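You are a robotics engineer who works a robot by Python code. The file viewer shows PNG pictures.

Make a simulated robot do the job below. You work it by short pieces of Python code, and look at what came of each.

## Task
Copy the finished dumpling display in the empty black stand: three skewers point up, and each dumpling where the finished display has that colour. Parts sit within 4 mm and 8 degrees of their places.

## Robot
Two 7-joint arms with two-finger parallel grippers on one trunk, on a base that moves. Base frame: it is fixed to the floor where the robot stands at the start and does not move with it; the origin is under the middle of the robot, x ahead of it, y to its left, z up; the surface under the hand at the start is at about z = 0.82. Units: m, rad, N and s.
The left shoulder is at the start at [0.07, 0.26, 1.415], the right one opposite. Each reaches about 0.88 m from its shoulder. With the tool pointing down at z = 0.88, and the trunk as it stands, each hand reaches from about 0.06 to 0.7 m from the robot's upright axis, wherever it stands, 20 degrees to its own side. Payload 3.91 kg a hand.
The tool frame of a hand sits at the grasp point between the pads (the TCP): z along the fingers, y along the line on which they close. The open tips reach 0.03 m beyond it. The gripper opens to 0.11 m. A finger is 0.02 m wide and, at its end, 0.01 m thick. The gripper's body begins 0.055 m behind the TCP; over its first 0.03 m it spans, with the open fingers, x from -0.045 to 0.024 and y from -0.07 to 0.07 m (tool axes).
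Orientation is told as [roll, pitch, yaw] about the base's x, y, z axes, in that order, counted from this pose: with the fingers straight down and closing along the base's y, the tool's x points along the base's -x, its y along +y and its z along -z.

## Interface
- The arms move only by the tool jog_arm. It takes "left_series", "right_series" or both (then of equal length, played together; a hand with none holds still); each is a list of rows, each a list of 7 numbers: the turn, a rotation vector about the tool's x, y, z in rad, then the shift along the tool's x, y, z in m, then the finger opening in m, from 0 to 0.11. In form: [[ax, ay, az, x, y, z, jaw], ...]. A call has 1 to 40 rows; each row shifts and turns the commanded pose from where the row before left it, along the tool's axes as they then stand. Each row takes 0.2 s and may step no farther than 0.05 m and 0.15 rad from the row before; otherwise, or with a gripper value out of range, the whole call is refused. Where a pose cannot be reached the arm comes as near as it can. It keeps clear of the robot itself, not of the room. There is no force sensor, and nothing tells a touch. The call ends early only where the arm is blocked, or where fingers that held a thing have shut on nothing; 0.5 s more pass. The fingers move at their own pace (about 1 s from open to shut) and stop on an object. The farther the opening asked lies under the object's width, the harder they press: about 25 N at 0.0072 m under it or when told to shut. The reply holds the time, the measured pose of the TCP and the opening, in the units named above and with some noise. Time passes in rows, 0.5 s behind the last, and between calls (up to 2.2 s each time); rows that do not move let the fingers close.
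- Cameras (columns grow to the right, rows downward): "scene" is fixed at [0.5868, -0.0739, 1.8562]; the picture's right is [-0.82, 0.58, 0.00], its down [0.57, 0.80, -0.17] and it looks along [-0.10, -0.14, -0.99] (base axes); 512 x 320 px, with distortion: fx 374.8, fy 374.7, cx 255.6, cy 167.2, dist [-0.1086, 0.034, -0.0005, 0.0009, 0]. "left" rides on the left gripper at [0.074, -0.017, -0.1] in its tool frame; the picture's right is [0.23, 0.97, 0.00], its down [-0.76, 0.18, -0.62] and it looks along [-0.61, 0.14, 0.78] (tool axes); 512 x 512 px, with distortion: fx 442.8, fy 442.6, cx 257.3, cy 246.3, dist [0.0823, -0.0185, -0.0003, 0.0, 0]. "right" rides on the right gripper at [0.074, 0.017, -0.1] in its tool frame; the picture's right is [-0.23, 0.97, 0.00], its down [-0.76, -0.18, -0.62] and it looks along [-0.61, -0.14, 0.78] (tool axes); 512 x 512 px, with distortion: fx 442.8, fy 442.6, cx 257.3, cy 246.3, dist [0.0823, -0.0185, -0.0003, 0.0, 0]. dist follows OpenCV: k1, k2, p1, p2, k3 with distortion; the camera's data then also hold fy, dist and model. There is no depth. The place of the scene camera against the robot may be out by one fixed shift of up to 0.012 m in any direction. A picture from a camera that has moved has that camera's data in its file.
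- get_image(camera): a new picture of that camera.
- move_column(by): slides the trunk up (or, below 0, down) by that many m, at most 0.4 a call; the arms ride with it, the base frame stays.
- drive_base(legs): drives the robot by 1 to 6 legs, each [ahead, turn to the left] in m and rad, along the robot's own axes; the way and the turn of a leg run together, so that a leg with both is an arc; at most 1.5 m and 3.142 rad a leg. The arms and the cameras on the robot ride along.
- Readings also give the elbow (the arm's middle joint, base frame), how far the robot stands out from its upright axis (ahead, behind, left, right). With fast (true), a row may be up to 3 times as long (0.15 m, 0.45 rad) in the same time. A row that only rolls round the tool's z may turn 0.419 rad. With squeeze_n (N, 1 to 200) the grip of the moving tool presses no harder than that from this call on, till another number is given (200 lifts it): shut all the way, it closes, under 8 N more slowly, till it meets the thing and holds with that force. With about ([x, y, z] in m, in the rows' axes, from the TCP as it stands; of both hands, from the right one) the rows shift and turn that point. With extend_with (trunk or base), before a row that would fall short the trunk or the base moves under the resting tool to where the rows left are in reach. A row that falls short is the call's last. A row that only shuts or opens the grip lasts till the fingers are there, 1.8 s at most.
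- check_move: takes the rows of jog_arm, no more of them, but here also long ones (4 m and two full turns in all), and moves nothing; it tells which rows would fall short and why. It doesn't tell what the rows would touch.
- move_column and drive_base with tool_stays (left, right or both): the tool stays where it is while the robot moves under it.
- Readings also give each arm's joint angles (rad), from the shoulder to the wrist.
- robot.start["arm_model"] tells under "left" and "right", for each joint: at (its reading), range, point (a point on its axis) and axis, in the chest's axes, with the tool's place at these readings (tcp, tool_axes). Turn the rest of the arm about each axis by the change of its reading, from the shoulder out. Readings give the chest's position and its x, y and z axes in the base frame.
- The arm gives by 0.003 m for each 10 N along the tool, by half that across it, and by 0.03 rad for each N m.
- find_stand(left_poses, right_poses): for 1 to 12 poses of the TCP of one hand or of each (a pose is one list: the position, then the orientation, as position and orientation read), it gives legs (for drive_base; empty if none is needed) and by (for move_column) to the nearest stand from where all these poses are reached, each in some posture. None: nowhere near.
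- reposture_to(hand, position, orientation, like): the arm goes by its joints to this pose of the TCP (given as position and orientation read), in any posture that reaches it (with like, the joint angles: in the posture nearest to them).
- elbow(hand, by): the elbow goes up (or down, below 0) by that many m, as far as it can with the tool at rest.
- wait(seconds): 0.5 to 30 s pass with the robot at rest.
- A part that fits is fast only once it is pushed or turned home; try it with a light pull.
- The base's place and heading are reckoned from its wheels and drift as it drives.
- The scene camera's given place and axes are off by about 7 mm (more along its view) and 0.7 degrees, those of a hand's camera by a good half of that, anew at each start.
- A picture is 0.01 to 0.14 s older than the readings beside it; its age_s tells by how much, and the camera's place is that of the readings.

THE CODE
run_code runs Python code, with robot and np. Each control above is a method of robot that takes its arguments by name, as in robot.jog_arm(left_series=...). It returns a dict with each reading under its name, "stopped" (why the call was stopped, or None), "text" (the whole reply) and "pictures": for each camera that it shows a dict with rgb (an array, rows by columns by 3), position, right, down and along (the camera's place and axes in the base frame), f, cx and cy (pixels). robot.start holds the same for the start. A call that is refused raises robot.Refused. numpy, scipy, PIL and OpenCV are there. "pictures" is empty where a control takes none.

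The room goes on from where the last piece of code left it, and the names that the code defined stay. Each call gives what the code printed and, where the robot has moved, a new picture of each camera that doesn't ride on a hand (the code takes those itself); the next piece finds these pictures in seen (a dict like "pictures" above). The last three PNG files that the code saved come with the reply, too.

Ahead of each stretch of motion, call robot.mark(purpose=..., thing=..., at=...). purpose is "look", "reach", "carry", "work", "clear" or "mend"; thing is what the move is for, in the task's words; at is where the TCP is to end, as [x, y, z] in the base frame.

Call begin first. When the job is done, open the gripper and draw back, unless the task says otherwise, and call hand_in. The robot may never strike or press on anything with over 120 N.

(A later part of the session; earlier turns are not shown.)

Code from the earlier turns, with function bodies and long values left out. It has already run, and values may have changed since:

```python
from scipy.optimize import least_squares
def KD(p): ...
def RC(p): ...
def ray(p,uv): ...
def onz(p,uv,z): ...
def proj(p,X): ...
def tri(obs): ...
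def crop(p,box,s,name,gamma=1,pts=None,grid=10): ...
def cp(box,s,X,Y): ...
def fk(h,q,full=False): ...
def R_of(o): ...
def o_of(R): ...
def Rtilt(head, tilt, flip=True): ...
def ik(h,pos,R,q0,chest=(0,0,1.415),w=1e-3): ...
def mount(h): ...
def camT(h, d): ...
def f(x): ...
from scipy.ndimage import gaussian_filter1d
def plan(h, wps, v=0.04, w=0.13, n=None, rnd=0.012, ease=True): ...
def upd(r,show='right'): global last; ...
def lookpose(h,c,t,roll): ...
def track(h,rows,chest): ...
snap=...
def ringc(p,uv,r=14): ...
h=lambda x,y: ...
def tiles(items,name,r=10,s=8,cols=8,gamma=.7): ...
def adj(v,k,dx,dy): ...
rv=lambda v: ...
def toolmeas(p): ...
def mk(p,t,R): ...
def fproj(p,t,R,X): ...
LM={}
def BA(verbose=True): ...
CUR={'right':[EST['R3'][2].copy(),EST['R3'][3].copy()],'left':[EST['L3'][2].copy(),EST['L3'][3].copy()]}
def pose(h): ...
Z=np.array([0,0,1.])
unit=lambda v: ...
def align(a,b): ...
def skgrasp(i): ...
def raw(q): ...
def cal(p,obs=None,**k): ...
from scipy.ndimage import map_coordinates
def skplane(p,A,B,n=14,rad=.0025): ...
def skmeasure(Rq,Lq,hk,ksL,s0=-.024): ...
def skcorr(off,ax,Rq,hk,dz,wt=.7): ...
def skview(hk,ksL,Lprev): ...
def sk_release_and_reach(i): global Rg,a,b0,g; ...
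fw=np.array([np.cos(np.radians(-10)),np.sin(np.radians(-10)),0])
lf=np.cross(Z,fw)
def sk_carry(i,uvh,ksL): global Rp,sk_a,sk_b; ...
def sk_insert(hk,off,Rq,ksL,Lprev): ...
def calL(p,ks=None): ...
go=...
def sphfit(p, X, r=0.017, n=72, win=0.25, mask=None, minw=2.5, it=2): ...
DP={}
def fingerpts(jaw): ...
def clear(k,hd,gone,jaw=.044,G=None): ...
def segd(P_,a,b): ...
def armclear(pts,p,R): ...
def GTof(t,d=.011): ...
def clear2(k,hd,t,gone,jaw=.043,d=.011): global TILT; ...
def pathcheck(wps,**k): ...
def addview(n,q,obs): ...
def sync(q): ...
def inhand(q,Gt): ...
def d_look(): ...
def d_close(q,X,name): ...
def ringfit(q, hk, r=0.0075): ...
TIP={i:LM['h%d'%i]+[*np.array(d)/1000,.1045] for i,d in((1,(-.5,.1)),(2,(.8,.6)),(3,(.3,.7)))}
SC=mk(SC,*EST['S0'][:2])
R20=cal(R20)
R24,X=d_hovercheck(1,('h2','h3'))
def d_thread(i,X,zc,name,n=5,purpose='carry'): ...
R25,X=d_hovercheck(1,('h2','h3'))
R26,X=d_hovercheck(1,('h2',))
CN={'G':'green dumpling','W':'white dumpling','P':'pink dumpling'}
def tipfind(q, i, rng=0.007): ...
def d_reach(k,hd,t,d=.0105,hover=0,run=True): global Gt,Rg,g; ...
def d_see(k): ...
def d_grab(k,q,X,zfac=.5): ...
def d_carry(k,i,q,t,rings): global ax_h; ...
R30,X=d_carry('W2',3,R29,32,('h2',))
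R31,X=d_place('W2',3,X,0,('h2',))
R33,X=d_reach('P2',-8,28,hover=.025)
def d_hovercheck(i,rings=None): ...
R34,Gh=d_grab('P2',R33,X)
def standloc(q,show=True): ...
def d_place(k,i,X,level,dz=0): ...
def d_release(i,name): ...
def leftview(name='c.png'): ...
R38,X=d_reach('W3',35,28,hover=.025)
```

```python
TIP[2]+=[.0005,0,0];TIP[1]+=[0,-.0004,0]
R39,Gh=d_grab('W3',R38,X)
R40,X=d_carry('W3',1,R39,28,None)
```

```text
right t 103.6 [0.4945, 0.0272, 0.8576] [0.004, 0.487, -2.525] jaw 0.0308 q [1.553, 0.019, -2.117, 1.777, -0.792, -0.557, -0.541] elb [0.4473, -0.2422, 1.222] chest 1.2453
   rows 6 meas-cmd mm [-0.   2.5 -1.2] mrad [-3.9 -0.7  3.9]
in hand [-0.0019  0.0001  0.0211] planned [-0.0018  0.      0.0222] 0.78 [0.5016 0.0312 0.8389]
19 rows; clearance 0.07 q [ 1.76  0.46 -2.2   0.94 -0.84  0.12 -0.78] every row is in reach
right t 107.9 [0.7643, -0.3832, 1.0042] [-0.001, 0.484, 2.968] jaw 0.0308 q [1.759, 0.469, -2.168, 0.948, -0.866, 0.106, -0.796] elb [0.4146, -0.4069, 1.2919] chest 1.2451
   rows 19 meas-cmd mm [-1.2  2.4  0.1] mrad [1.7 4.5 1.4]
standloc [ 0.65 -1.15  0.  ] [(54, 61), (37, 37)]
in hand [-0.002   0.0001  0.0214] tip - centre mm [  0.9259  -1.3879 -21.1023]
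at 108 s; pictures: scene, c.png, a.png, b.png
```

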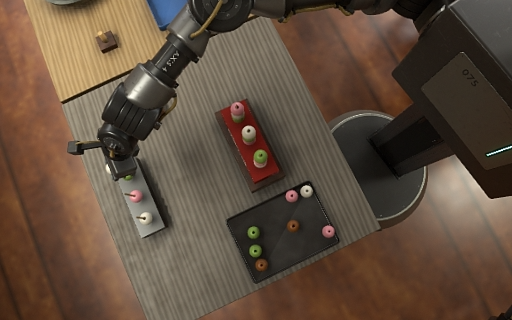

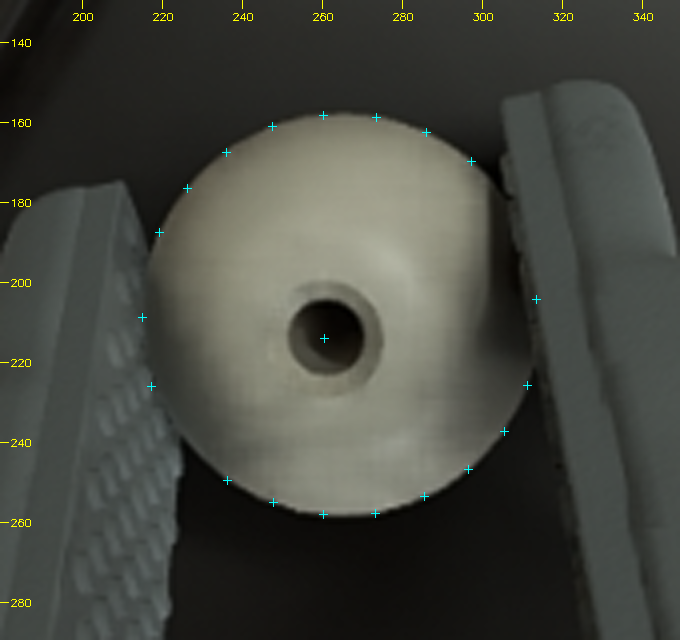

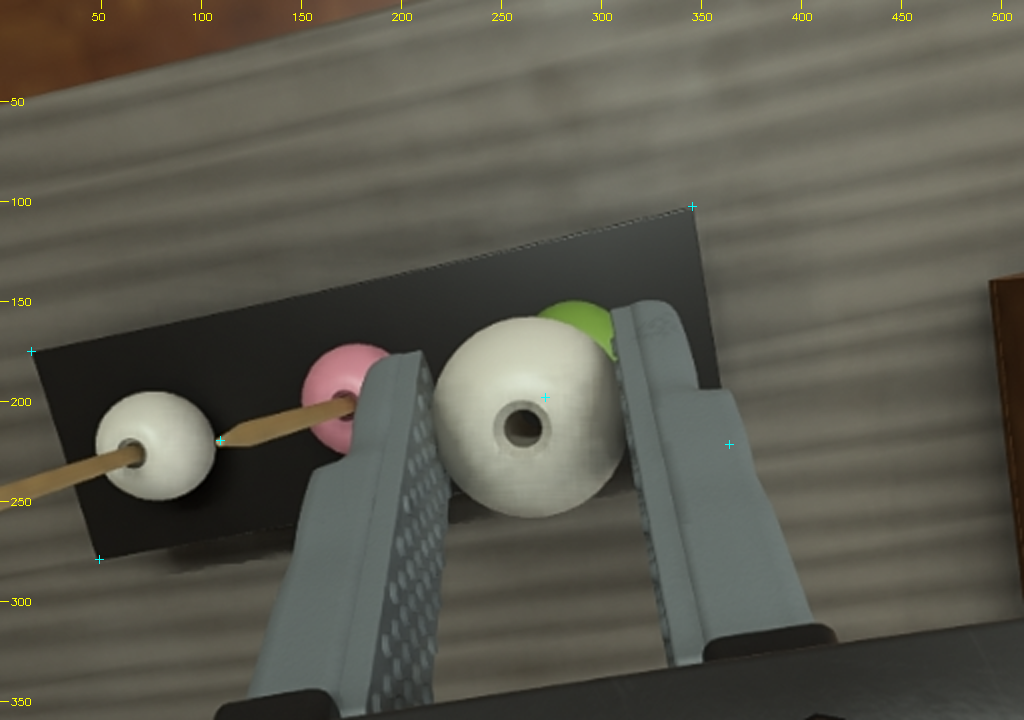

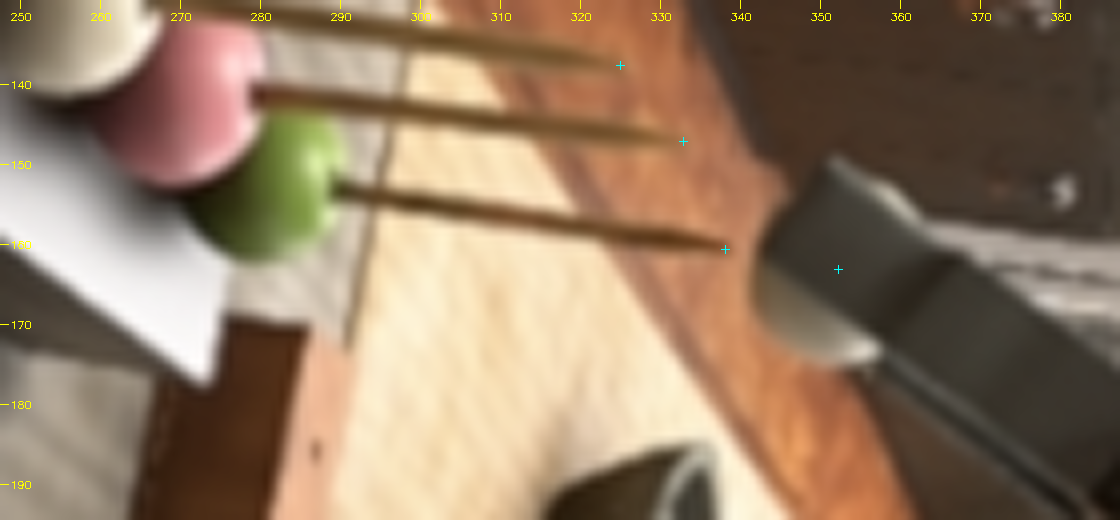

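```python
_standloc=standloc
def standloc(q,show=True):
    q=_standloc(q,show);d=np.array([.0004,0,0]);q['position']=q['position']+d;q['t']=q['t']+d;return q
def d_thread(i,X,zc,name,n=5,purpose='carry'):
    p,R=pose('right');d=TIP[i]-X;hb=LM['h%d'%i]
    E=np.r_[hb[:2]+.3*(TIP[i]-hb)[:2],zc];pe=p+E-X
    robot.mark(purpose=purpose,thing=name,at=pe.tolist())
    go([(p+[d[0]*.85,d[1]*.85,min(-.001,d[2]+.016)],R,0),(p+[d[0]*.85,d[1]*.85,d[2]+.005],R,0),(pe,R,0)],n=n,rnd=0)
    return E
R41,X=d_place('W3',1,X+[.0004,0,0],1)
```

```text
right t 109.5 [0.7663, -0.3856, 0.9617] [0.0, 0.485, 2.968] jaw 0.0308 q [1.677, 0.461, -2.168, 0.899, -0.803, 0.087, -0.81] elb [0.4178, -0.4058, 1.2652] chest 1.2451
   rows 5 meas-cmd mm [-0.6  3.  -1.3] mrad [0.6 3.6 0.9]
standloc [-0.06 -0.63  0.  ] [(55, 56), (7, 7)]
in hand [-0.002   0.0001  0.0213] tip - centre mm [-1.2613  1.2727 21.4559]
right t 110.7 [0.7675, -0.3873, 0.9249] [0.0, 0.484, 2.968] jaw 0.0308 q [1.6, 0.44, -2.169, 0.836, -0.75, 0.084, -0.824] elb [0.4221, -0.3974, 1.2362] chest 1.2451
   rows 5 meas-cmd mm [ 0.5  2.3 -0.4] mrad [0.8 4.6 0.9]
standloc [-0.06 -0.31  0.  ] [(46, 48), (8, 8)]
in hand [-0.0017  0.0002  0.0209] tip - centre mm [-2.0062  2.1345 57.6512]
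place error mm [0.7062 0.1655 1.4488]
at 111 s; pictures: scene, a.png, b.png
```

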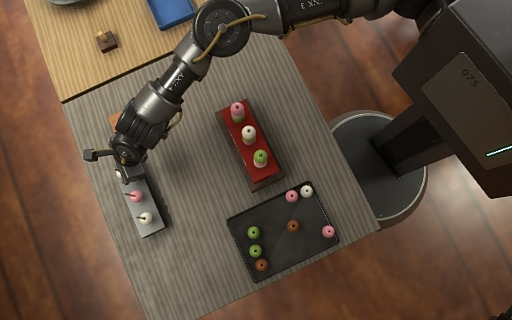

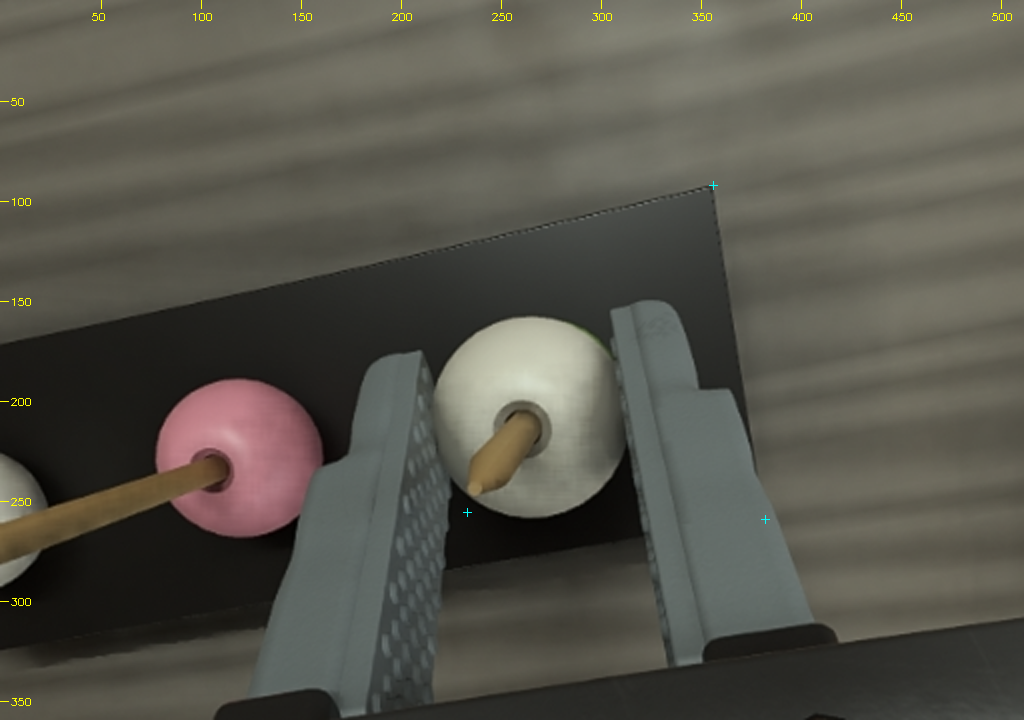

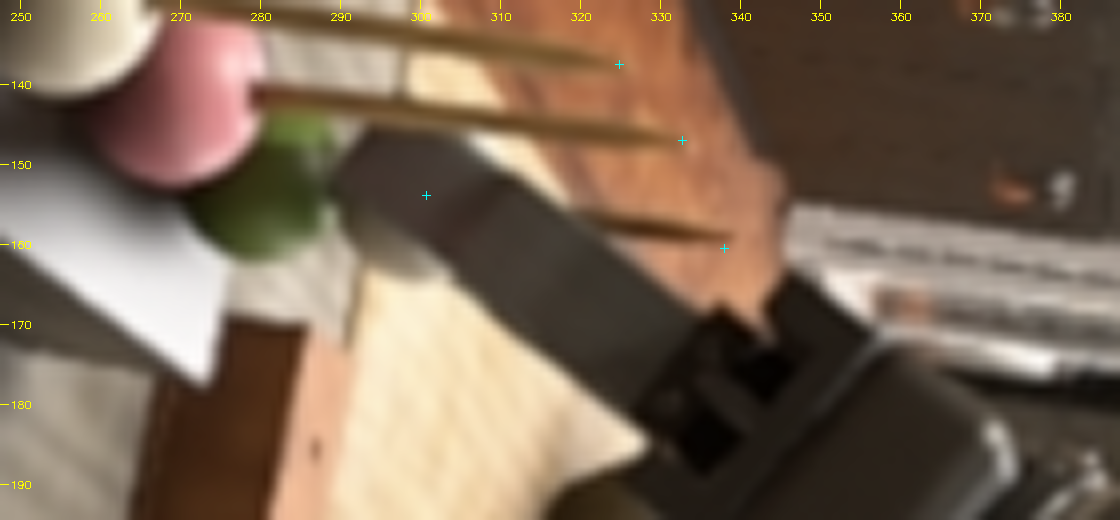

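```python
R42=d_release(1,'white dumpling')
CUR['right'][0]+=[0,.0012,-.0003]
R20=cal(R20)
far=onz(R20,[h(300,98),h(690,1)],.8305);lft=onz(R20,[h(264,150),h(323,395)],.8305)
R33c=cal(R33);near=onz(R33c,[h(420,497),h(970,418)],.8305);rgt=onz(R33c,[h(1003,60),h(1019,350)],.8305);lf2=onz(R33c,[h(0,135),h(98,510)],.8305)
TC=np.array([onz(SC,cp((220,175),8,*u),.8305) for u in[(42,356),(718,38),(961,532),(282,876)]])+[.001,.001,0]
print(TC@fw,TC@lf,far@fw,near@fw,lft@lf,lf2@lf,rgt@lf)
print({k:(round(DP[k]@fw,4),round(DP[k]@lf,4)) for k in DP})
rim=np.concatenate([np.linspace(TC[i],TC[(i+1)%4],200) for i in range(4)]);cen=TC.mean(0);rim=np.r_[rim,rim+(cen-rim)*.03]
gone=['G3','W2','P2','W3']
for hd in(48,52,56,60): print(hd,clear2('G2',hd,24,gone,.043,.009),clear2('G2',hd,24,gone,.041,.009))
d_reach('G2',54,24,d=.009,hover=.025,run=False)
```

```text
right t 111.3 [0.7679, -0.3873, 0.9246] [0.0, 0.484, 2.968] jaw 0.0433 q [1.6, 0.438, -2.169, 0.834, -0.749, 0.086, -0.824] elb [0.4221, -0.3974, 1.2362] chest 1.2451
   rows 1 meas-cmd mm [ 0.9  2.3 -0.7] mrad [0.8 4.6 0.9]
standloc [-0.16 -0.29  0.  ] [(45, 45), (8, 8)]
tip 1 [  1.4   0.6 104.5] 15.744381
dumpling [ 1.0369  0.2036 44.1101]
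[0.6464 0.3911 0.3919 0.6468] [-0.0306 -0.0297  0.1562  0.1591] [0.6488 0.6469] [0.3911 0.3907] [0.1584 0.1588] [0.1571 0.1585] [-0.0294 -0.0298]
{'W1': (np.float64(0.415), np.float64(-0.0045)), 'P1': (np.float64(0.4571), np.float64(-0.01)), 'W2': (np.float64(0.5097), np.float64(0.017)), 'P2': (np.float64(0.4114), np.float64(0.059)), 'B1': (np.float64(0.4891), np.float64(0.0642)), 'P3': (np.float64(0.4103), np.float64(0.1178)), 'G1': (np.float64(0.5919), np.float64(0.0339)), 'W3': (np.float64(0.4889), np.float64(0.1174)), 'G2': (np.float64(0.6083), np.float64(0.0796)), 'G3': (np.float64(0.5654), np.float64(0.098)), 'B2': (np.float64(0.6097), np.float64(0.1195))}
48 (3.7, 4.9) (3.6, 5.4)
52 (5.3, 4.4) (5.1, 5.1)
56 (7.0, 3.9) (6.7, 4.6)
60 (8.7, 3.5) (8.4, 4.2)
17 rows; clearance 0.076 q [ 1.62  0.17 -2.13  1.44 -0.63 -0.03 -1.21] every row is in reach
at 111 s; pictures: scene, b.png
```

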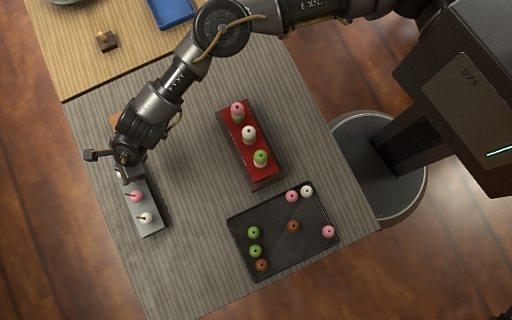

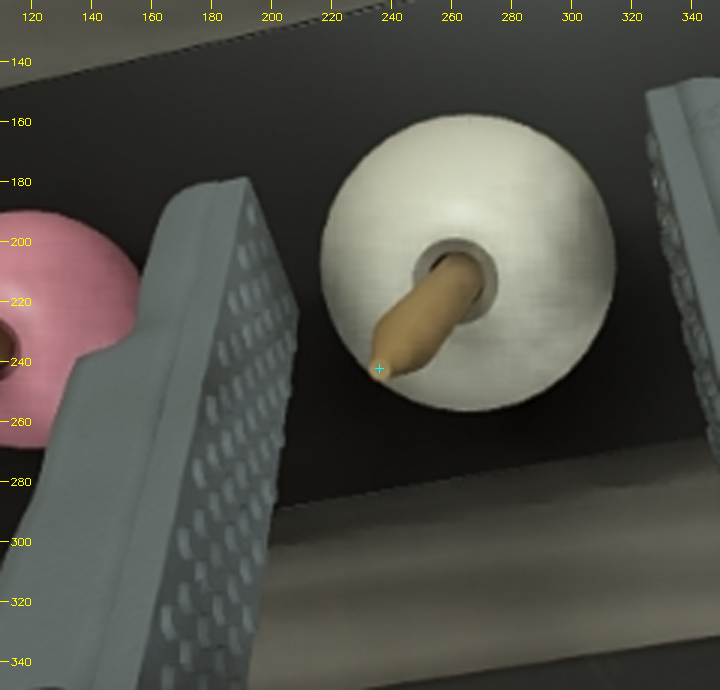

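```python
R43,X=d_reach('G2',54,24,d=.009,hover=.028);L43=leftview()
```

```text
17 rows; clearance 0.077 q [ 1.62  0.17 -2.13  1.44 -0.63 -0.03 -1.21] every row is in reach
right t 115.2 [0.6081, -0.0318, 0.8894] [-0.007, 0.415, -2.2] jaw 0.0433 q [1.6, 0.187, -2.077, 1.436, -0.682, -0.037, -1.237] elb [0.446, -0.3024, 1.245] chest 1.2451
   rows 17 meas-cmd mm [-0.7  1.   0.6] mrad [0.6 7.5 1.9]
in tool [-0.0146  0.0016  0.0494] planned [-0.0028  0.      0.0232] r 0.01636233533951687 1.0 X-DP [ 0.2647 -0.2093  0.    ]
arm clearance 0.078
at 115 s; pictures: scene, a.png, c.png
```

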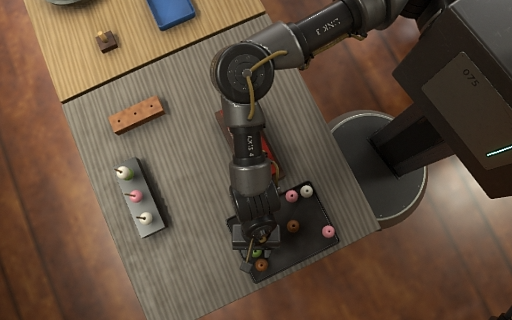

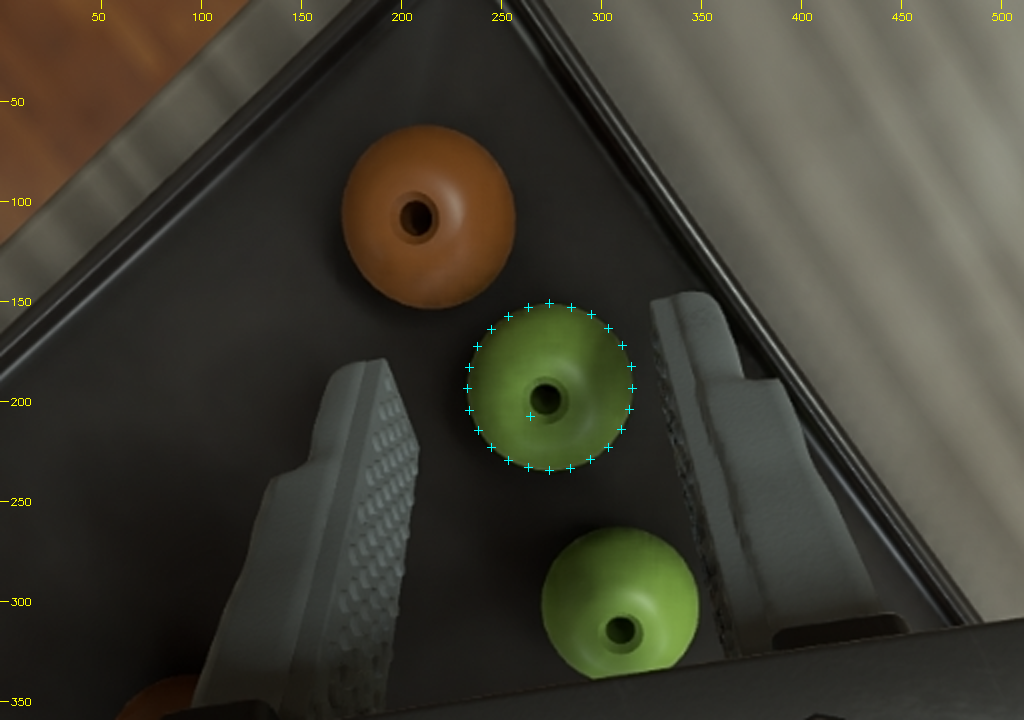

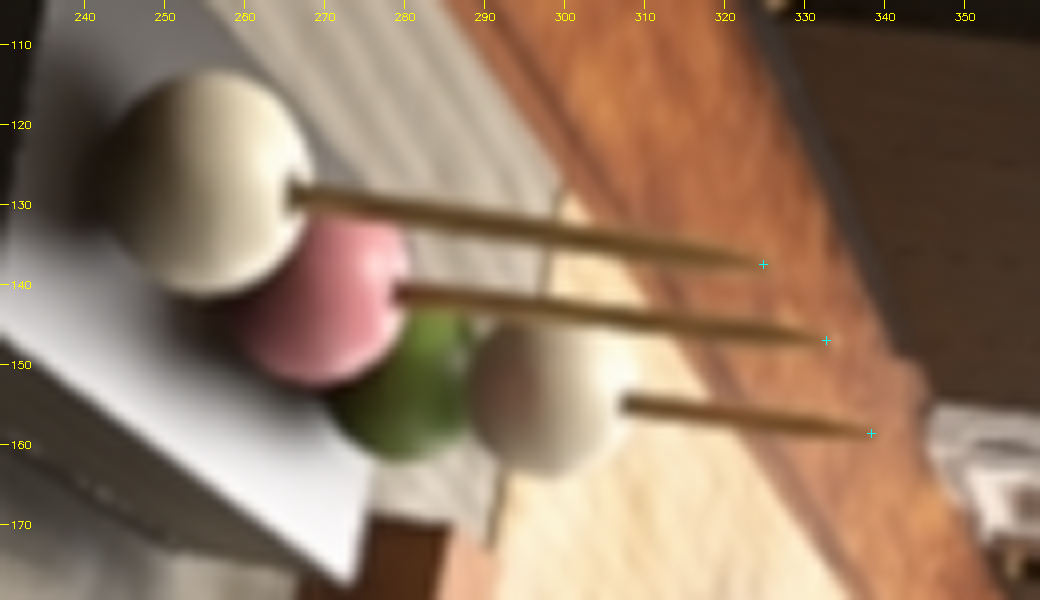

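```python
CUR['right'][1]=rv([0,.003,.001])@CUR['right'][1]
R44,Gh=d_grab('G2',R43,X)
R45,X=d_carry('G2',2,R44,24,None)
```

```text
right t 117.8 [0.6092, -0.0339, 0.8614] [0.0, 0.421, -2.197] jaw 0.0314 q [1.543, 0.178, -2.094, 1.384, -0.641, -0.054, -1.281] elb [0.4435, -0.3017, 1.221] chest 1.2451
   rows 6 meas-cmd mm [-0.6 -0.1  1. ] mrad [ 1.7 -4.2  1.1]
in hand [-0.0031  0.0002  0.0229] planned [-0.0028  0.      0.0232] 0.74 [ 0.6138 -0.0286  0.8396]
15 rows; clearance 0.07 q [ 1.71  0.27 -2.14  0.69 -0.97  0.23 -0.83] every row is in reach
right t 121.4 [0.784, -0.3244, 1.0087] [-0.005, 0.421, 2.967] jaw 0.0314 q [1.709, 0.274, -2.129, 0.679, -0.977, 0.229, -0.845] elb [0.4395, -0.3387, 1.278] chest 1.2441
   rows 15 meas-cmd mm [ 1.8 -1.6  1.8] mrad [ 1.4 -4.2  2. ]
standloc [-1.23  0.22  0.  ] [(48, 60), (55, 56)]
in hand [-0.0033  0.0001  0.0232] tip - centre mm [ -0.7015   1.4065 -21.8058]
at 121 s; pictures: scene, c.png, a.png, b.png
```

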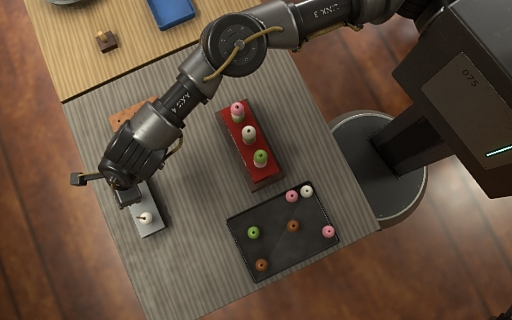

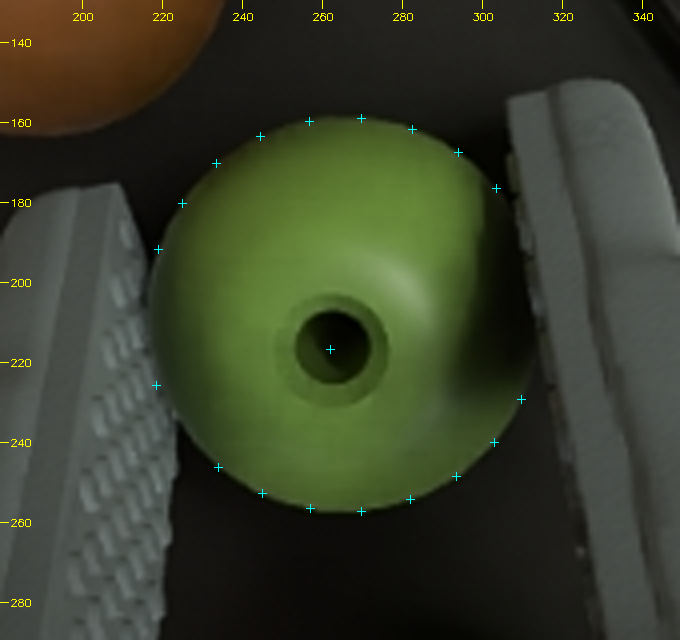

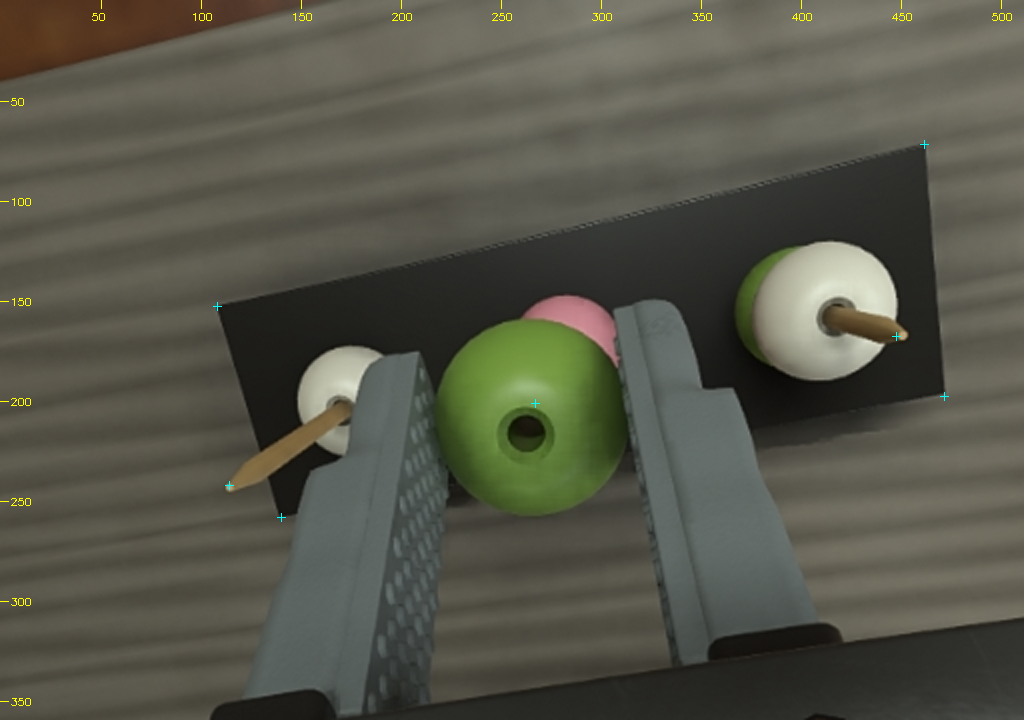

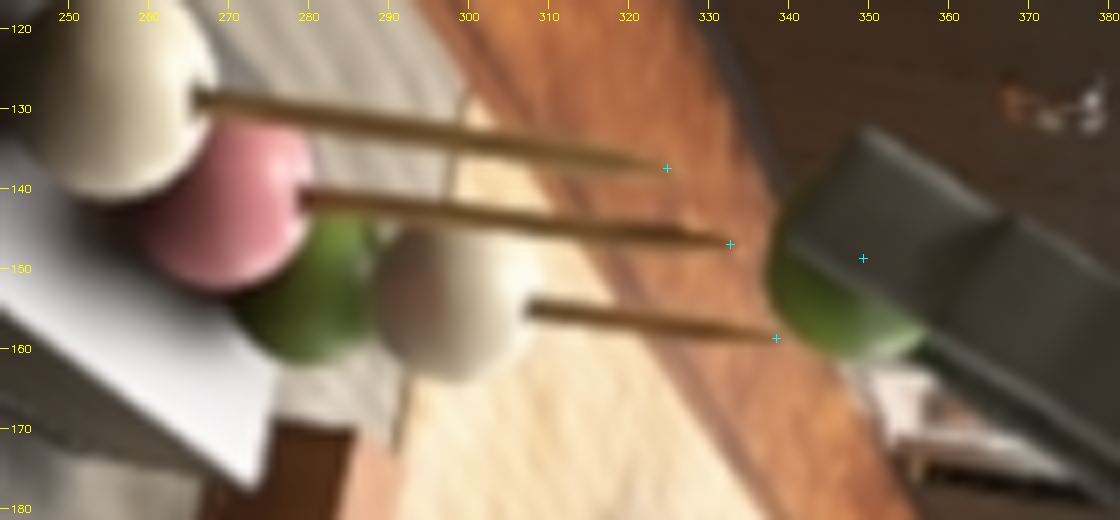

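```python
def d_place(k,i,X,level,dz=0):
    hb=LM['h%d'%i];zc=hb[2]+.015+.0295*level+dz;name=CN[k[0]]
    d_thread(i,X,TIP[i][2]-(.025 if level<2 else .012),name,n=5)
    q,X=d_hovercheck(i)
    G2=q['R'].T@(X-q['t']);assert np.linalg.norm(G2-Gh)<.003
    X=q['t']+q['R']@(G2+Gh)/2
    p,R=pose('right');E=np.r_[hb[:2]-[.0004,0],zc];pe=p+E-X
    robot.mark(purpose='carry',thing=name,at=pe.tolist())
    go([(pe,R,0)],n=[7,5,4][level])
    q,X=d_hovercheck(i);print('place error mm',(X-E)*1000)
    return q,X
TIP[1]+=[0,-.0007,0]
R46,X=d_place('G2',2,X+[0,.0004,0],1)
```

```text
right t 122.7 [0.7769, -0.3244, 0.9594] [-0.005, 0.421, 2.967] jaw 0.0314 q [1.634, 0.29, -2.114, 0.703, -0.916, 0.168, -0.827] elb [0.4413, -0.3423, 1.2483] chest 1.2441
   rows 5 meas-cmd mm [-2.8 -1.6 -0.6] mrad [ 1.4 -4.2  2. ]
standloc [-0.25  0.28  0.  ] [(54, 63), (39, 40)]
in hand [-0.0033  0.0001  0.0232] tip - centre mm [ 4.3078  1.1704 26.1815]
right t 124.0 [0.7807, -0.3242, 0.9262] [-0.005, 0.421, 2.966] jaw 0.0314 q [1.56, 0.255, -2.133, 0.609, -0.864, 0.188, -0.845] elb [0.4463, -0.3313, 1.2213] chest 1.2441
   rows 5 meas-cmd mm [-0.3 -1.2  0.1] mrad [ 1.4 -4.2  1. ]
standloc [ 0.13 -0.12  0.  ] [(56, 61), (28, 29)]
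in hand [-0.003   0.0002  0.0227] tip - centre mm [ 1.2787  1.4338 59.9825]
place error mm [ 1.7213 -0.0338  0.0175]
at 124 s; pictures: scene, a.png, b.png
```

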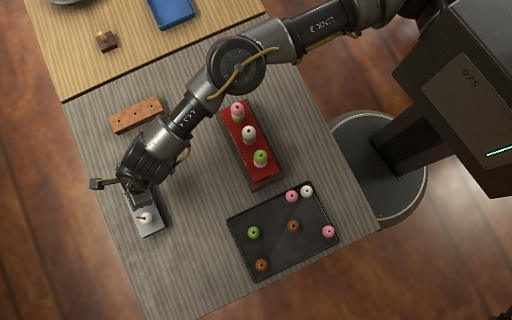

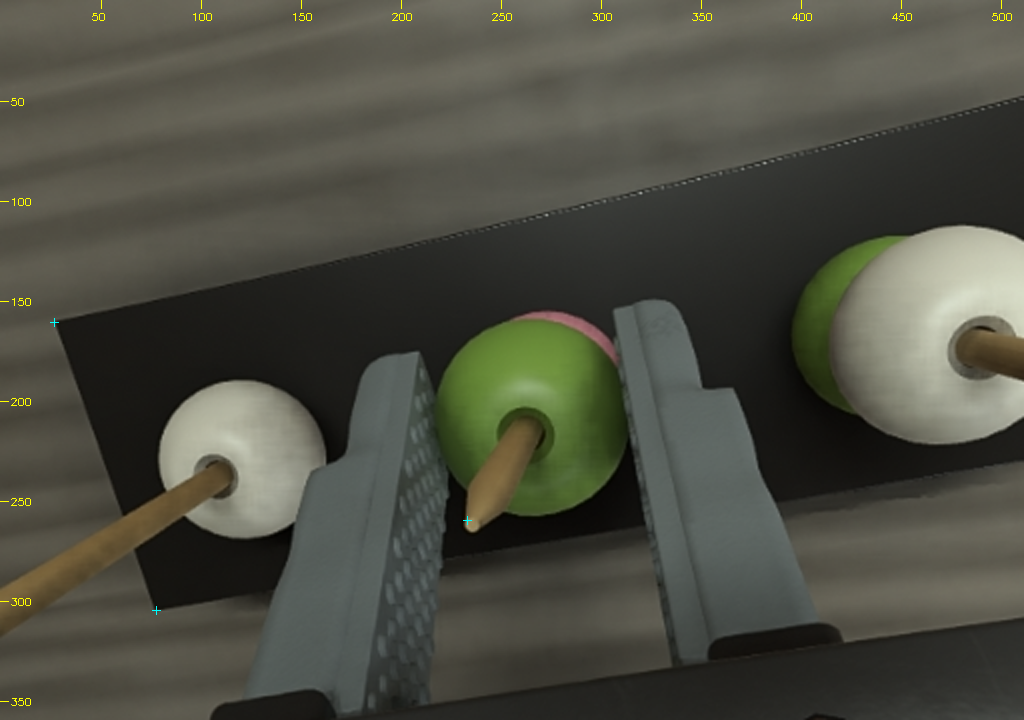

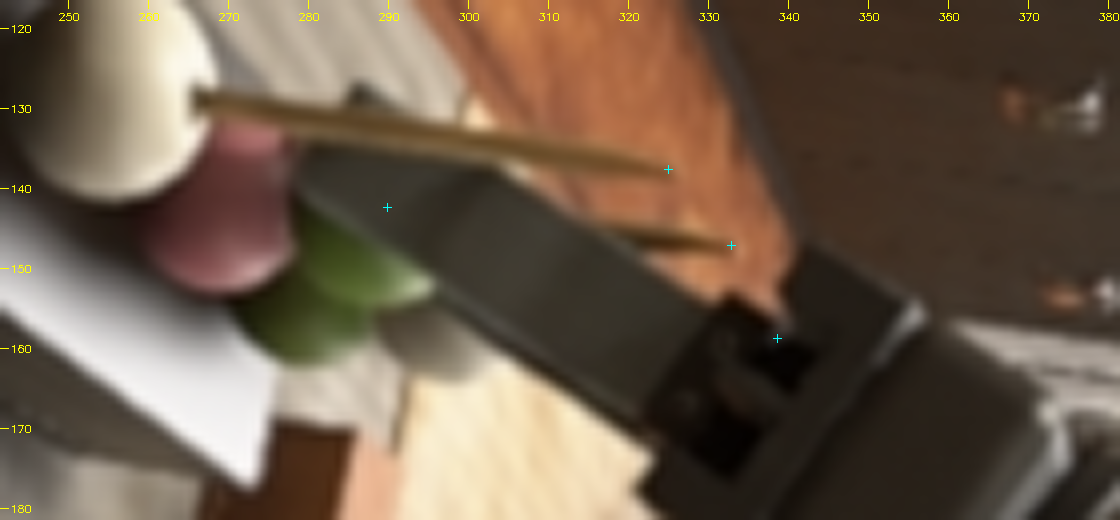

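```python
R47=d_release(2,'green dumpling')
CUR['right'][0]+=[0,-.0005,0];CUR['right'][1]=rv([0,-.002,0])@CUR['right'][1]
gone+=['G2'];print(clear2('P3',-5,28,gone,.043,.0085))
R48,X=d_reach('P3',-5,28,d=.0085,hover=.025);L48=leftview()
```

```text
right t 124.7 [0.781, -0.3241, 0.926] [-0.005, 0.421, 2.966] jaw 0.0434 q [1.559, 0.251, -2.135, 0.604, -0.864, 0.19, -0.846] elb [0.4428, -0.3305, 1.2241] chest 1.2441
   rows 1 meas-cmd mm [ 0.  -1.1 -0.1] mrad [ 1.4 -4.2  1. ]
standloc [ 0.11 -0.18  0.  ] [(60, 61), (28, 29)]
tip 2 [  2.1   1.  104.5] 15.202281
dumpling [ 1.3597 -0.0184 44.0907]
(48.8, 3.6)
20 rows; clearance 0.04 q [ 1.59 -0.34 -2.05  1.83 -1.43 -0.48  0.76] every row is in reach
right t 129.2 [0.4169, 0.0459, 0.8884] [-0.003, 0.484, 3.05] jaw 0.0434 q [1.679, -0.396, -2.145, 1.848, -1.286, -0.421, 0.796] elb [0.4085, -0.0902, 1.2623] chest 1.2464
   rows 20 meas-cmd mm [0.5 0.4 2.4] mrad [ 3.1  4.4 -2.9]
in tool [-0.0157  0.0012  0.0481] planned [-0.0033  0.      0.0237] r 0.01645640274380444 1.0 X-DP [ 0.7047 -0.231   0.    ]
arm clearance 0.174
at 129 s; pictures: scene, b.png, a.png, c.png
```

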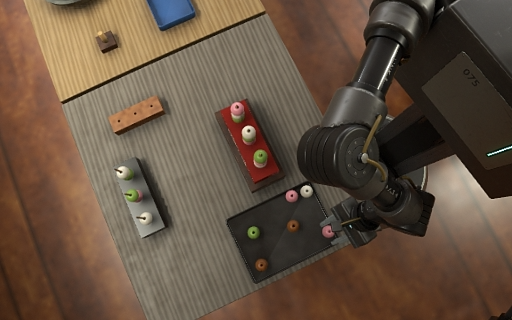

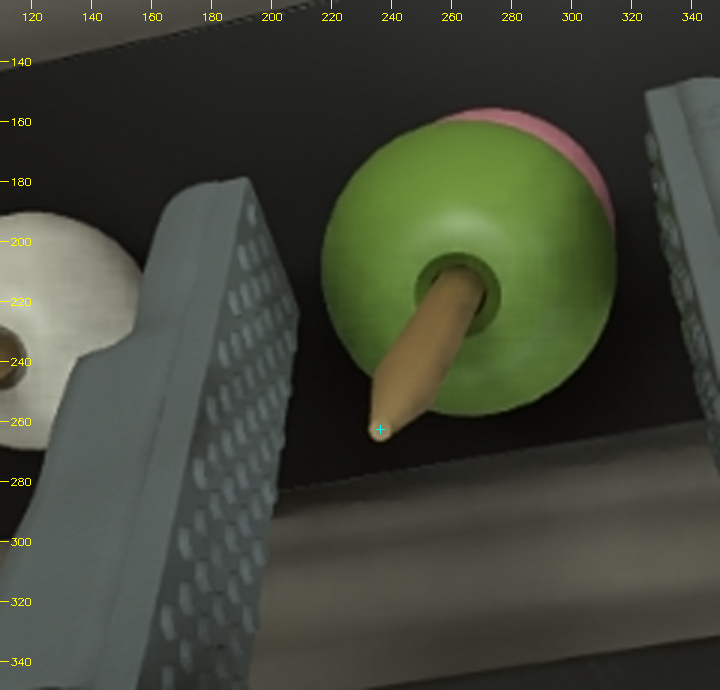

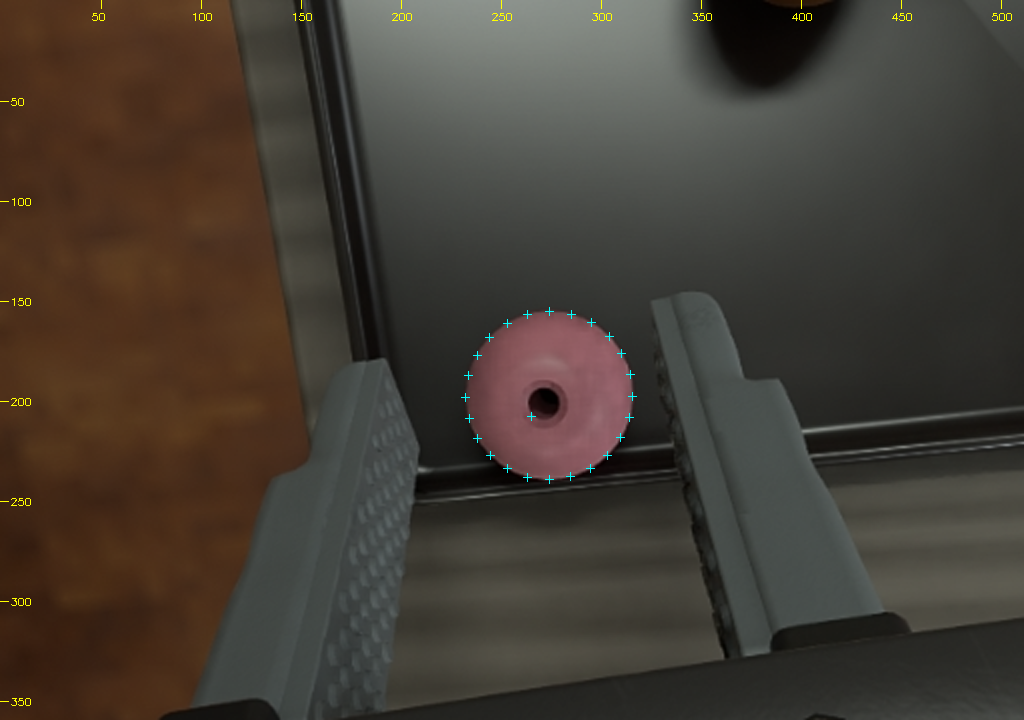

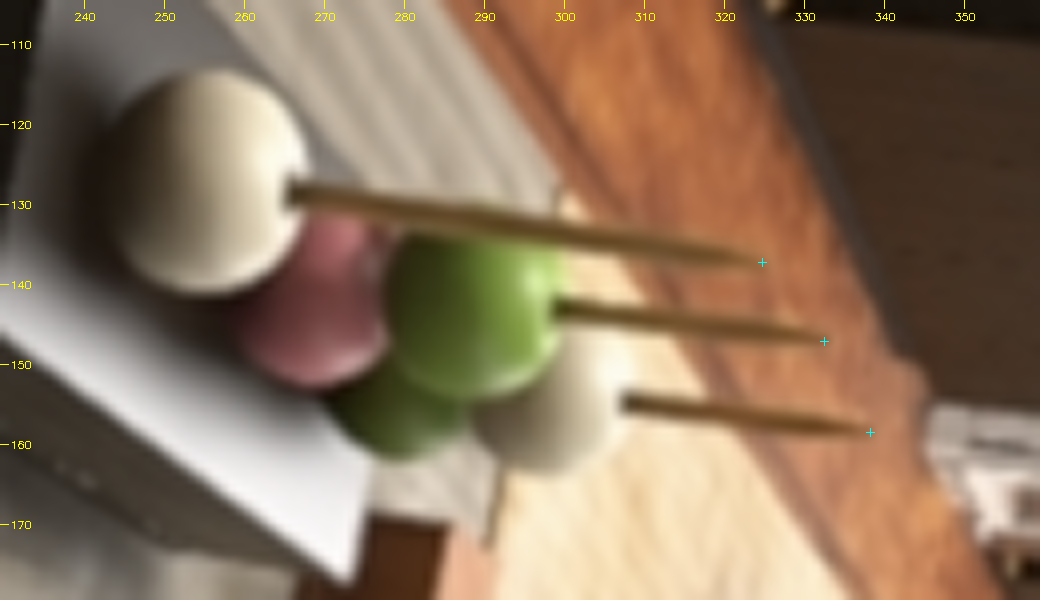

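```python
R49,Gh=d_grab('P3',R48,X)
R50,X=d_carry('P3',3,R49,28,None)
```

```text
right t 131.7 [0.4155, 0.0446, 0.861] [-0.003, 0.484, 3.05] jaw 0.0315 q [1.614, -0.405, -2.196, 1.798, -1.264, -0.463, 0.771] elb [0.4084, -0.0868, 1.2427] chest 1.2463
   rows 6 meas-cmd mm [-1.2  0.3  1.2] mrad [ 3.1  4.4 -2.9]
in hand [-0.0016  0.0001  0.0235] planned [-0.0033  0.      0.0237] 0.75 [0.4246 0.0447 0.8397]
18 rows; clearance 0.07 q [ 1.78  0.18 -2.35  0.86 -0.81  0.21 -0.52] every row is in reach
right t 135.9 [0.7875, -0.2574, 1.0079] [-0.006, 0.49, 2.964] jaw 0.0314 q [1.74, 0.202, -2.189, 0.819, -0.908, 0.136, -0.635] elb [0.4434, -0.3105, 1.2941] chest 1.2445
   rows 18 meas-cmd mm [1.9 0.4 1.6] mrad [ 5.  -2.2 -0.2]
standloc [-2.13 -0.94  0.  ] [(46, 51), (5, 5)]
in hand [-0.0017  0.0002  0.0239] tip - centre mm [ -0.6718  -0.321  -22.5408]
at 136 s; pictures: scene, c.png, a.png, b.png
```

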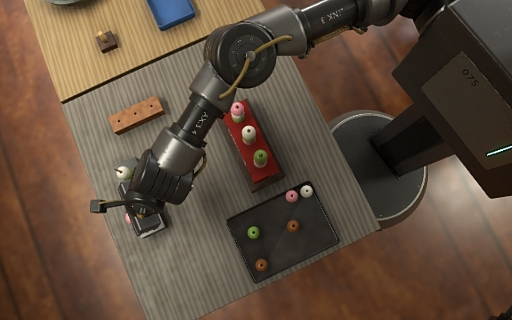

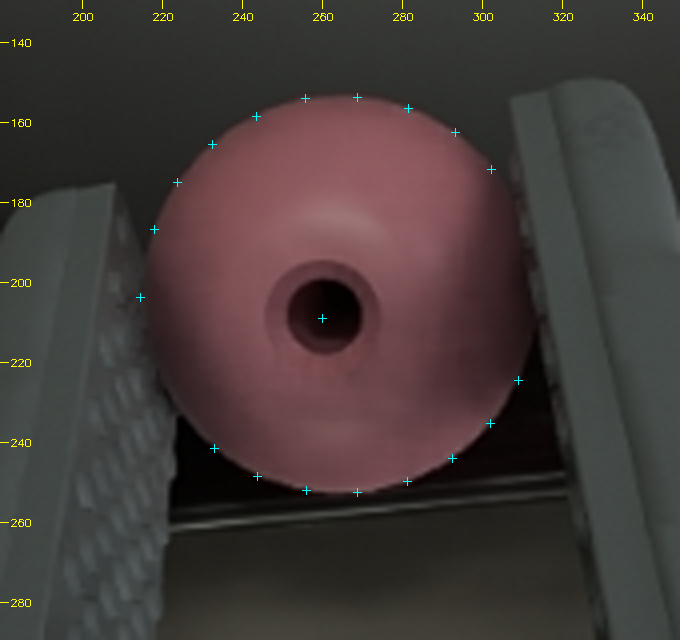

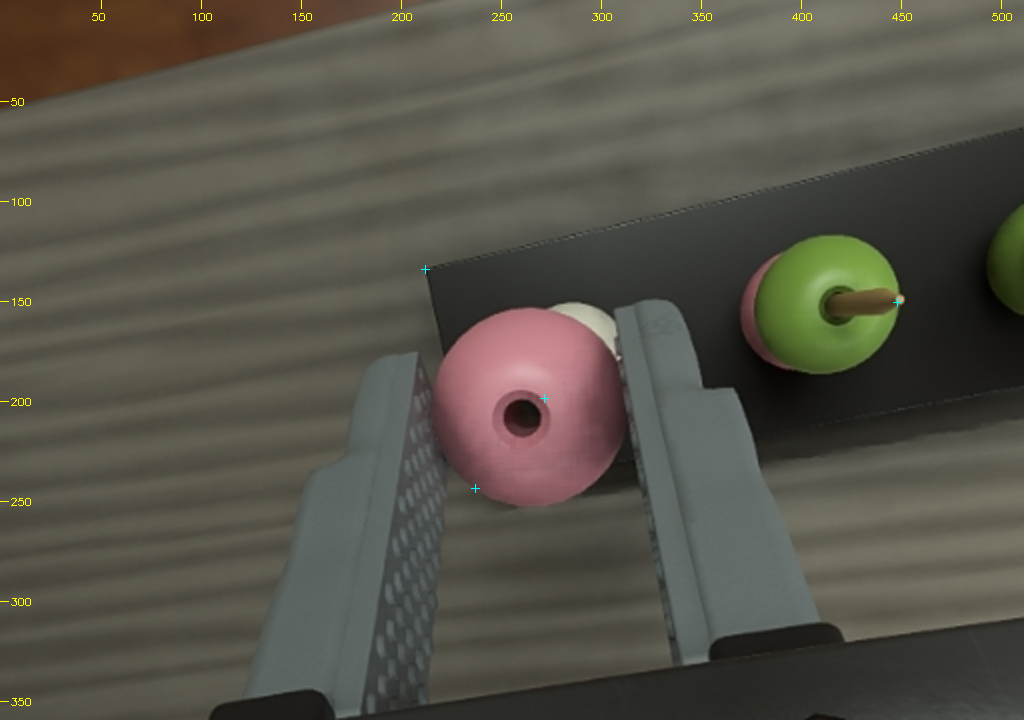

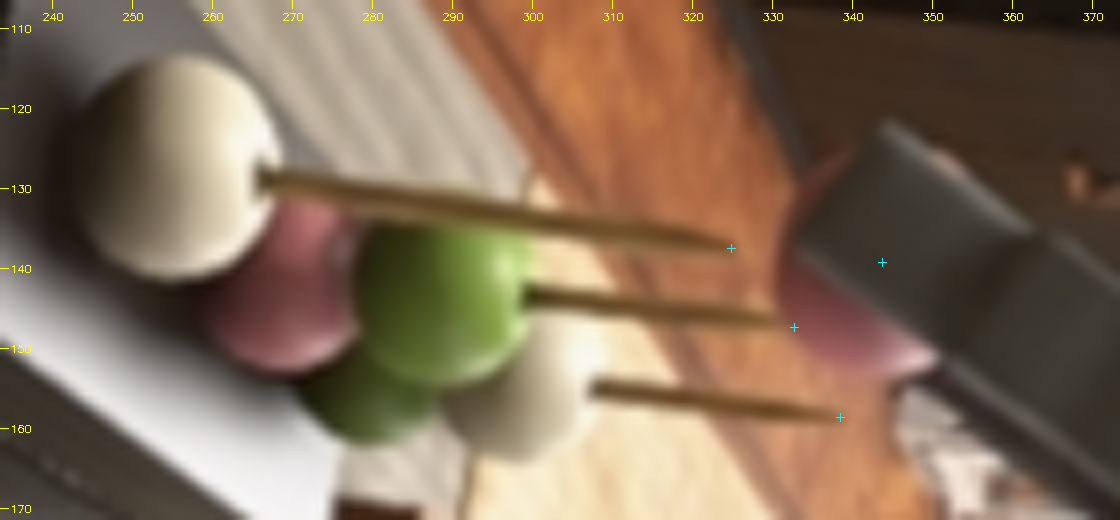

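```python
def d_place(k,i,X,level,dz=0):
    hb=LM['h%d'%i];zc=hb[2]+.015+.0295*level+dz;name=CN[k[0]]
    d_thread(i,X,TIP[i][2]-(.025 if level<2 else .015),name,n=5)
    q,X=d_hovercheck(i)
    G2=q['R'].T@(X-q['t']);assert np.linalg.norm(G2-Gh)<.003
    X=q['t']+q['R']@(G2+Gh)/2
    p,R=pose('right');E=np.r_[hb[:2]-[.0003,0],zc];pe=p+(E-X)*[.6,.7,1]
    robot.mark(purpose='carry',thing=name,at=pe.tolist())
    go([(pe,R,0)],n=[7,5,3][level])
    q,X=d_hovercheck(i);print('place error mm',(X-E)*1000)
    return q,X
TIP[3]+=[.0003,0,0];TIP[2]+=[.0004,0,0]
R51,X=d_place('P3',3,X,1)
```

```text
right t 137.3 [0.7865, -0.2583, 0.9582] [-0.004, 0.49, 2.964] jaw 0.0314 q [1.653, 0.195, -2.194, 0.78, -0.848, 0.099, -0.642] elb [0.4467, -0.3073, 1.257] chest 1.2446
   rows 5 meas-cmd mm [ 0.1  1.1 -0.5] mrad [ 3.2 -1.9 -1.2]
standloc [-0.54 -0.24  0.  ] [(43, 47), (6, 6)]
in hand [-0.0015  0.0001  0.0235] tip - centre mm [-0.4635  0.6236 26.2062]
right t 138.7 [0.7847, -0.2602, 0.9262] [-0.006, 0.49, 2.964] jaw 0.0314 q [1.588, 0.185, -2.201, 0.738, -0.803, 0.087, -0.653] elb [0.4444, -0.3083, 1.2347] chest 1.2446
   rows 5 meas-cmd mm [-2.3  0.1  1.2] mrad [ 5.  -2.2 -0.2]
standloc [ 0.12 -0.7   0.  ] [(41, 42), (7, 7)]
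in hand [-0.0011  0.0004  0.0229] tip - centre mm [ 0.5758  3.0342 58.5791]
place error mm [-1.9758 -1.2342  1.4209]
at 139 s; pictures: scene, a.png, b.png
```

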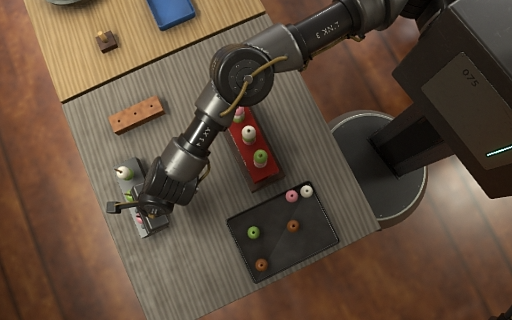

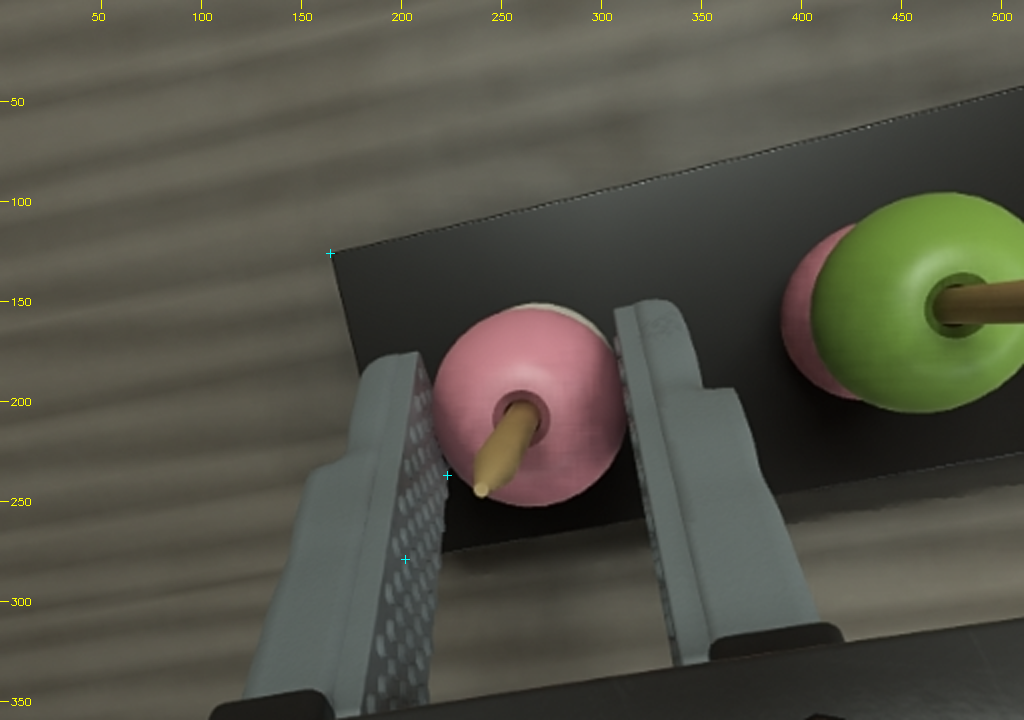

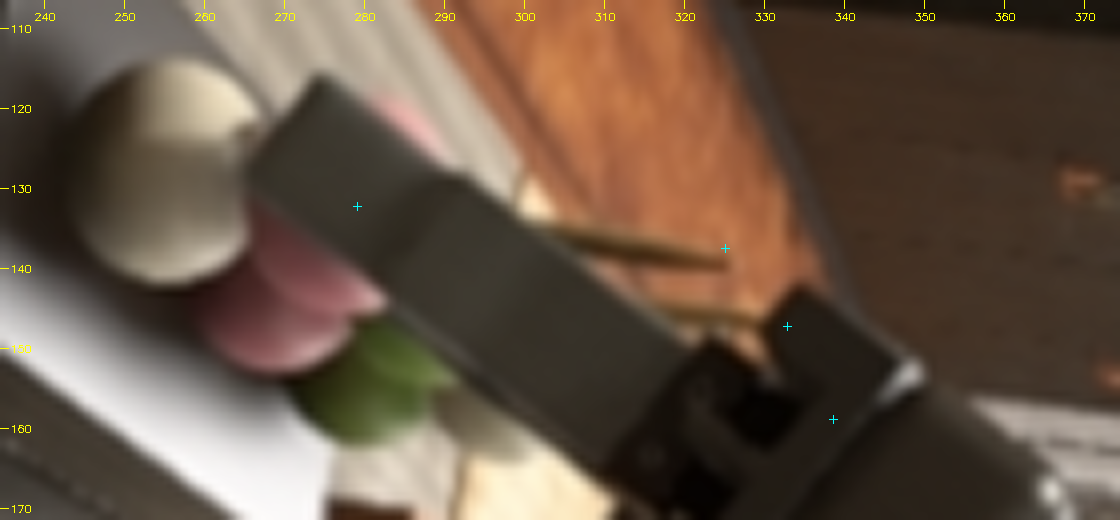

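```python
p,R=pose('right');p=p+[.0013,.0008,-.0005]
robot.mark(purpose='carry',thing='pink dumpling',at=p.tolist())
go([(p,R,0)],n=1)
R52=d_release(3,'pink dumpling')
gone+=['P3'];print(clear2('G1',-10,30,gone))
CUR['right'][0]+=[0,0,.0007];CUR['right'][1]=rv([.002,0,0])@CUR['right'][1]
R53,X=d_reach('G1',-10,30,hover=.025);L53=leftview()
```

```text
right t 139.3 [0.7876, -0.2604, 0.9246] [-0.006, 0.49, 2.964] jaw 0.0314 q [1.581, 0.173, -2.206, 0.707, -0.799, 0.103, -0.661] elb [0.4461, -0.3012, 1.2297] chest 1.2445
   rows 1 meas-cmd mm [-0.7 -0.9  0.1] mrad [ 5.  -2.2 -0.2]
right t 139.9 [0.7878, -0.2603, 0.9243] [-0.006, 0.49, 2.966] jaw 0.0428 q [1.581, 0.171, -2.206, 0.703, -0.799, 0.105, -0.663] elb [0.446, -0.2974, 1.2319] chest 1.2446
   rows 1 meas-cmd mm [-0.5 -0.8 -0.2] mrad [ 5.  -2.2  1.8]
standloc [-0.27 -0.3   0.  ] [(40, 42), (6, 6)]
tip 3 [ -0.1  -0.3 104.5] 14.99379
dumpling [ 0.3822 -0.6249 44.5109]
(36.7, 29.0)
13 rows; clearance 0.046 q [ 1.6   0.03 -2.1   1.6  -1.14 -0.5   0.19] every row is in reach
right t 142.9 [0.5798, -0.0663, 0.8846] [0.002, 0.52, 2.969] jaw 0.0428 q [1.599, 0.031, -2.089, 1.59, -1.145, -0.494, 0.183] elb [0.4469, -0.245, 1.2408] chest 1.2448
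   rows 13 meas-cmd mm [0.3 1.5 0.8] mrad [-1.1  3.8  0.9]
in tool [-0.0152  0.0011  0.0443] planned [-0.0019  0.      0.0223] r 0.01648043288628417 1.0 X-DP [-0.6679 -0.4461  0.    ]
arm clearance 0.051
at 143 s; pictures: scene, b.png, a.png, c.png
```

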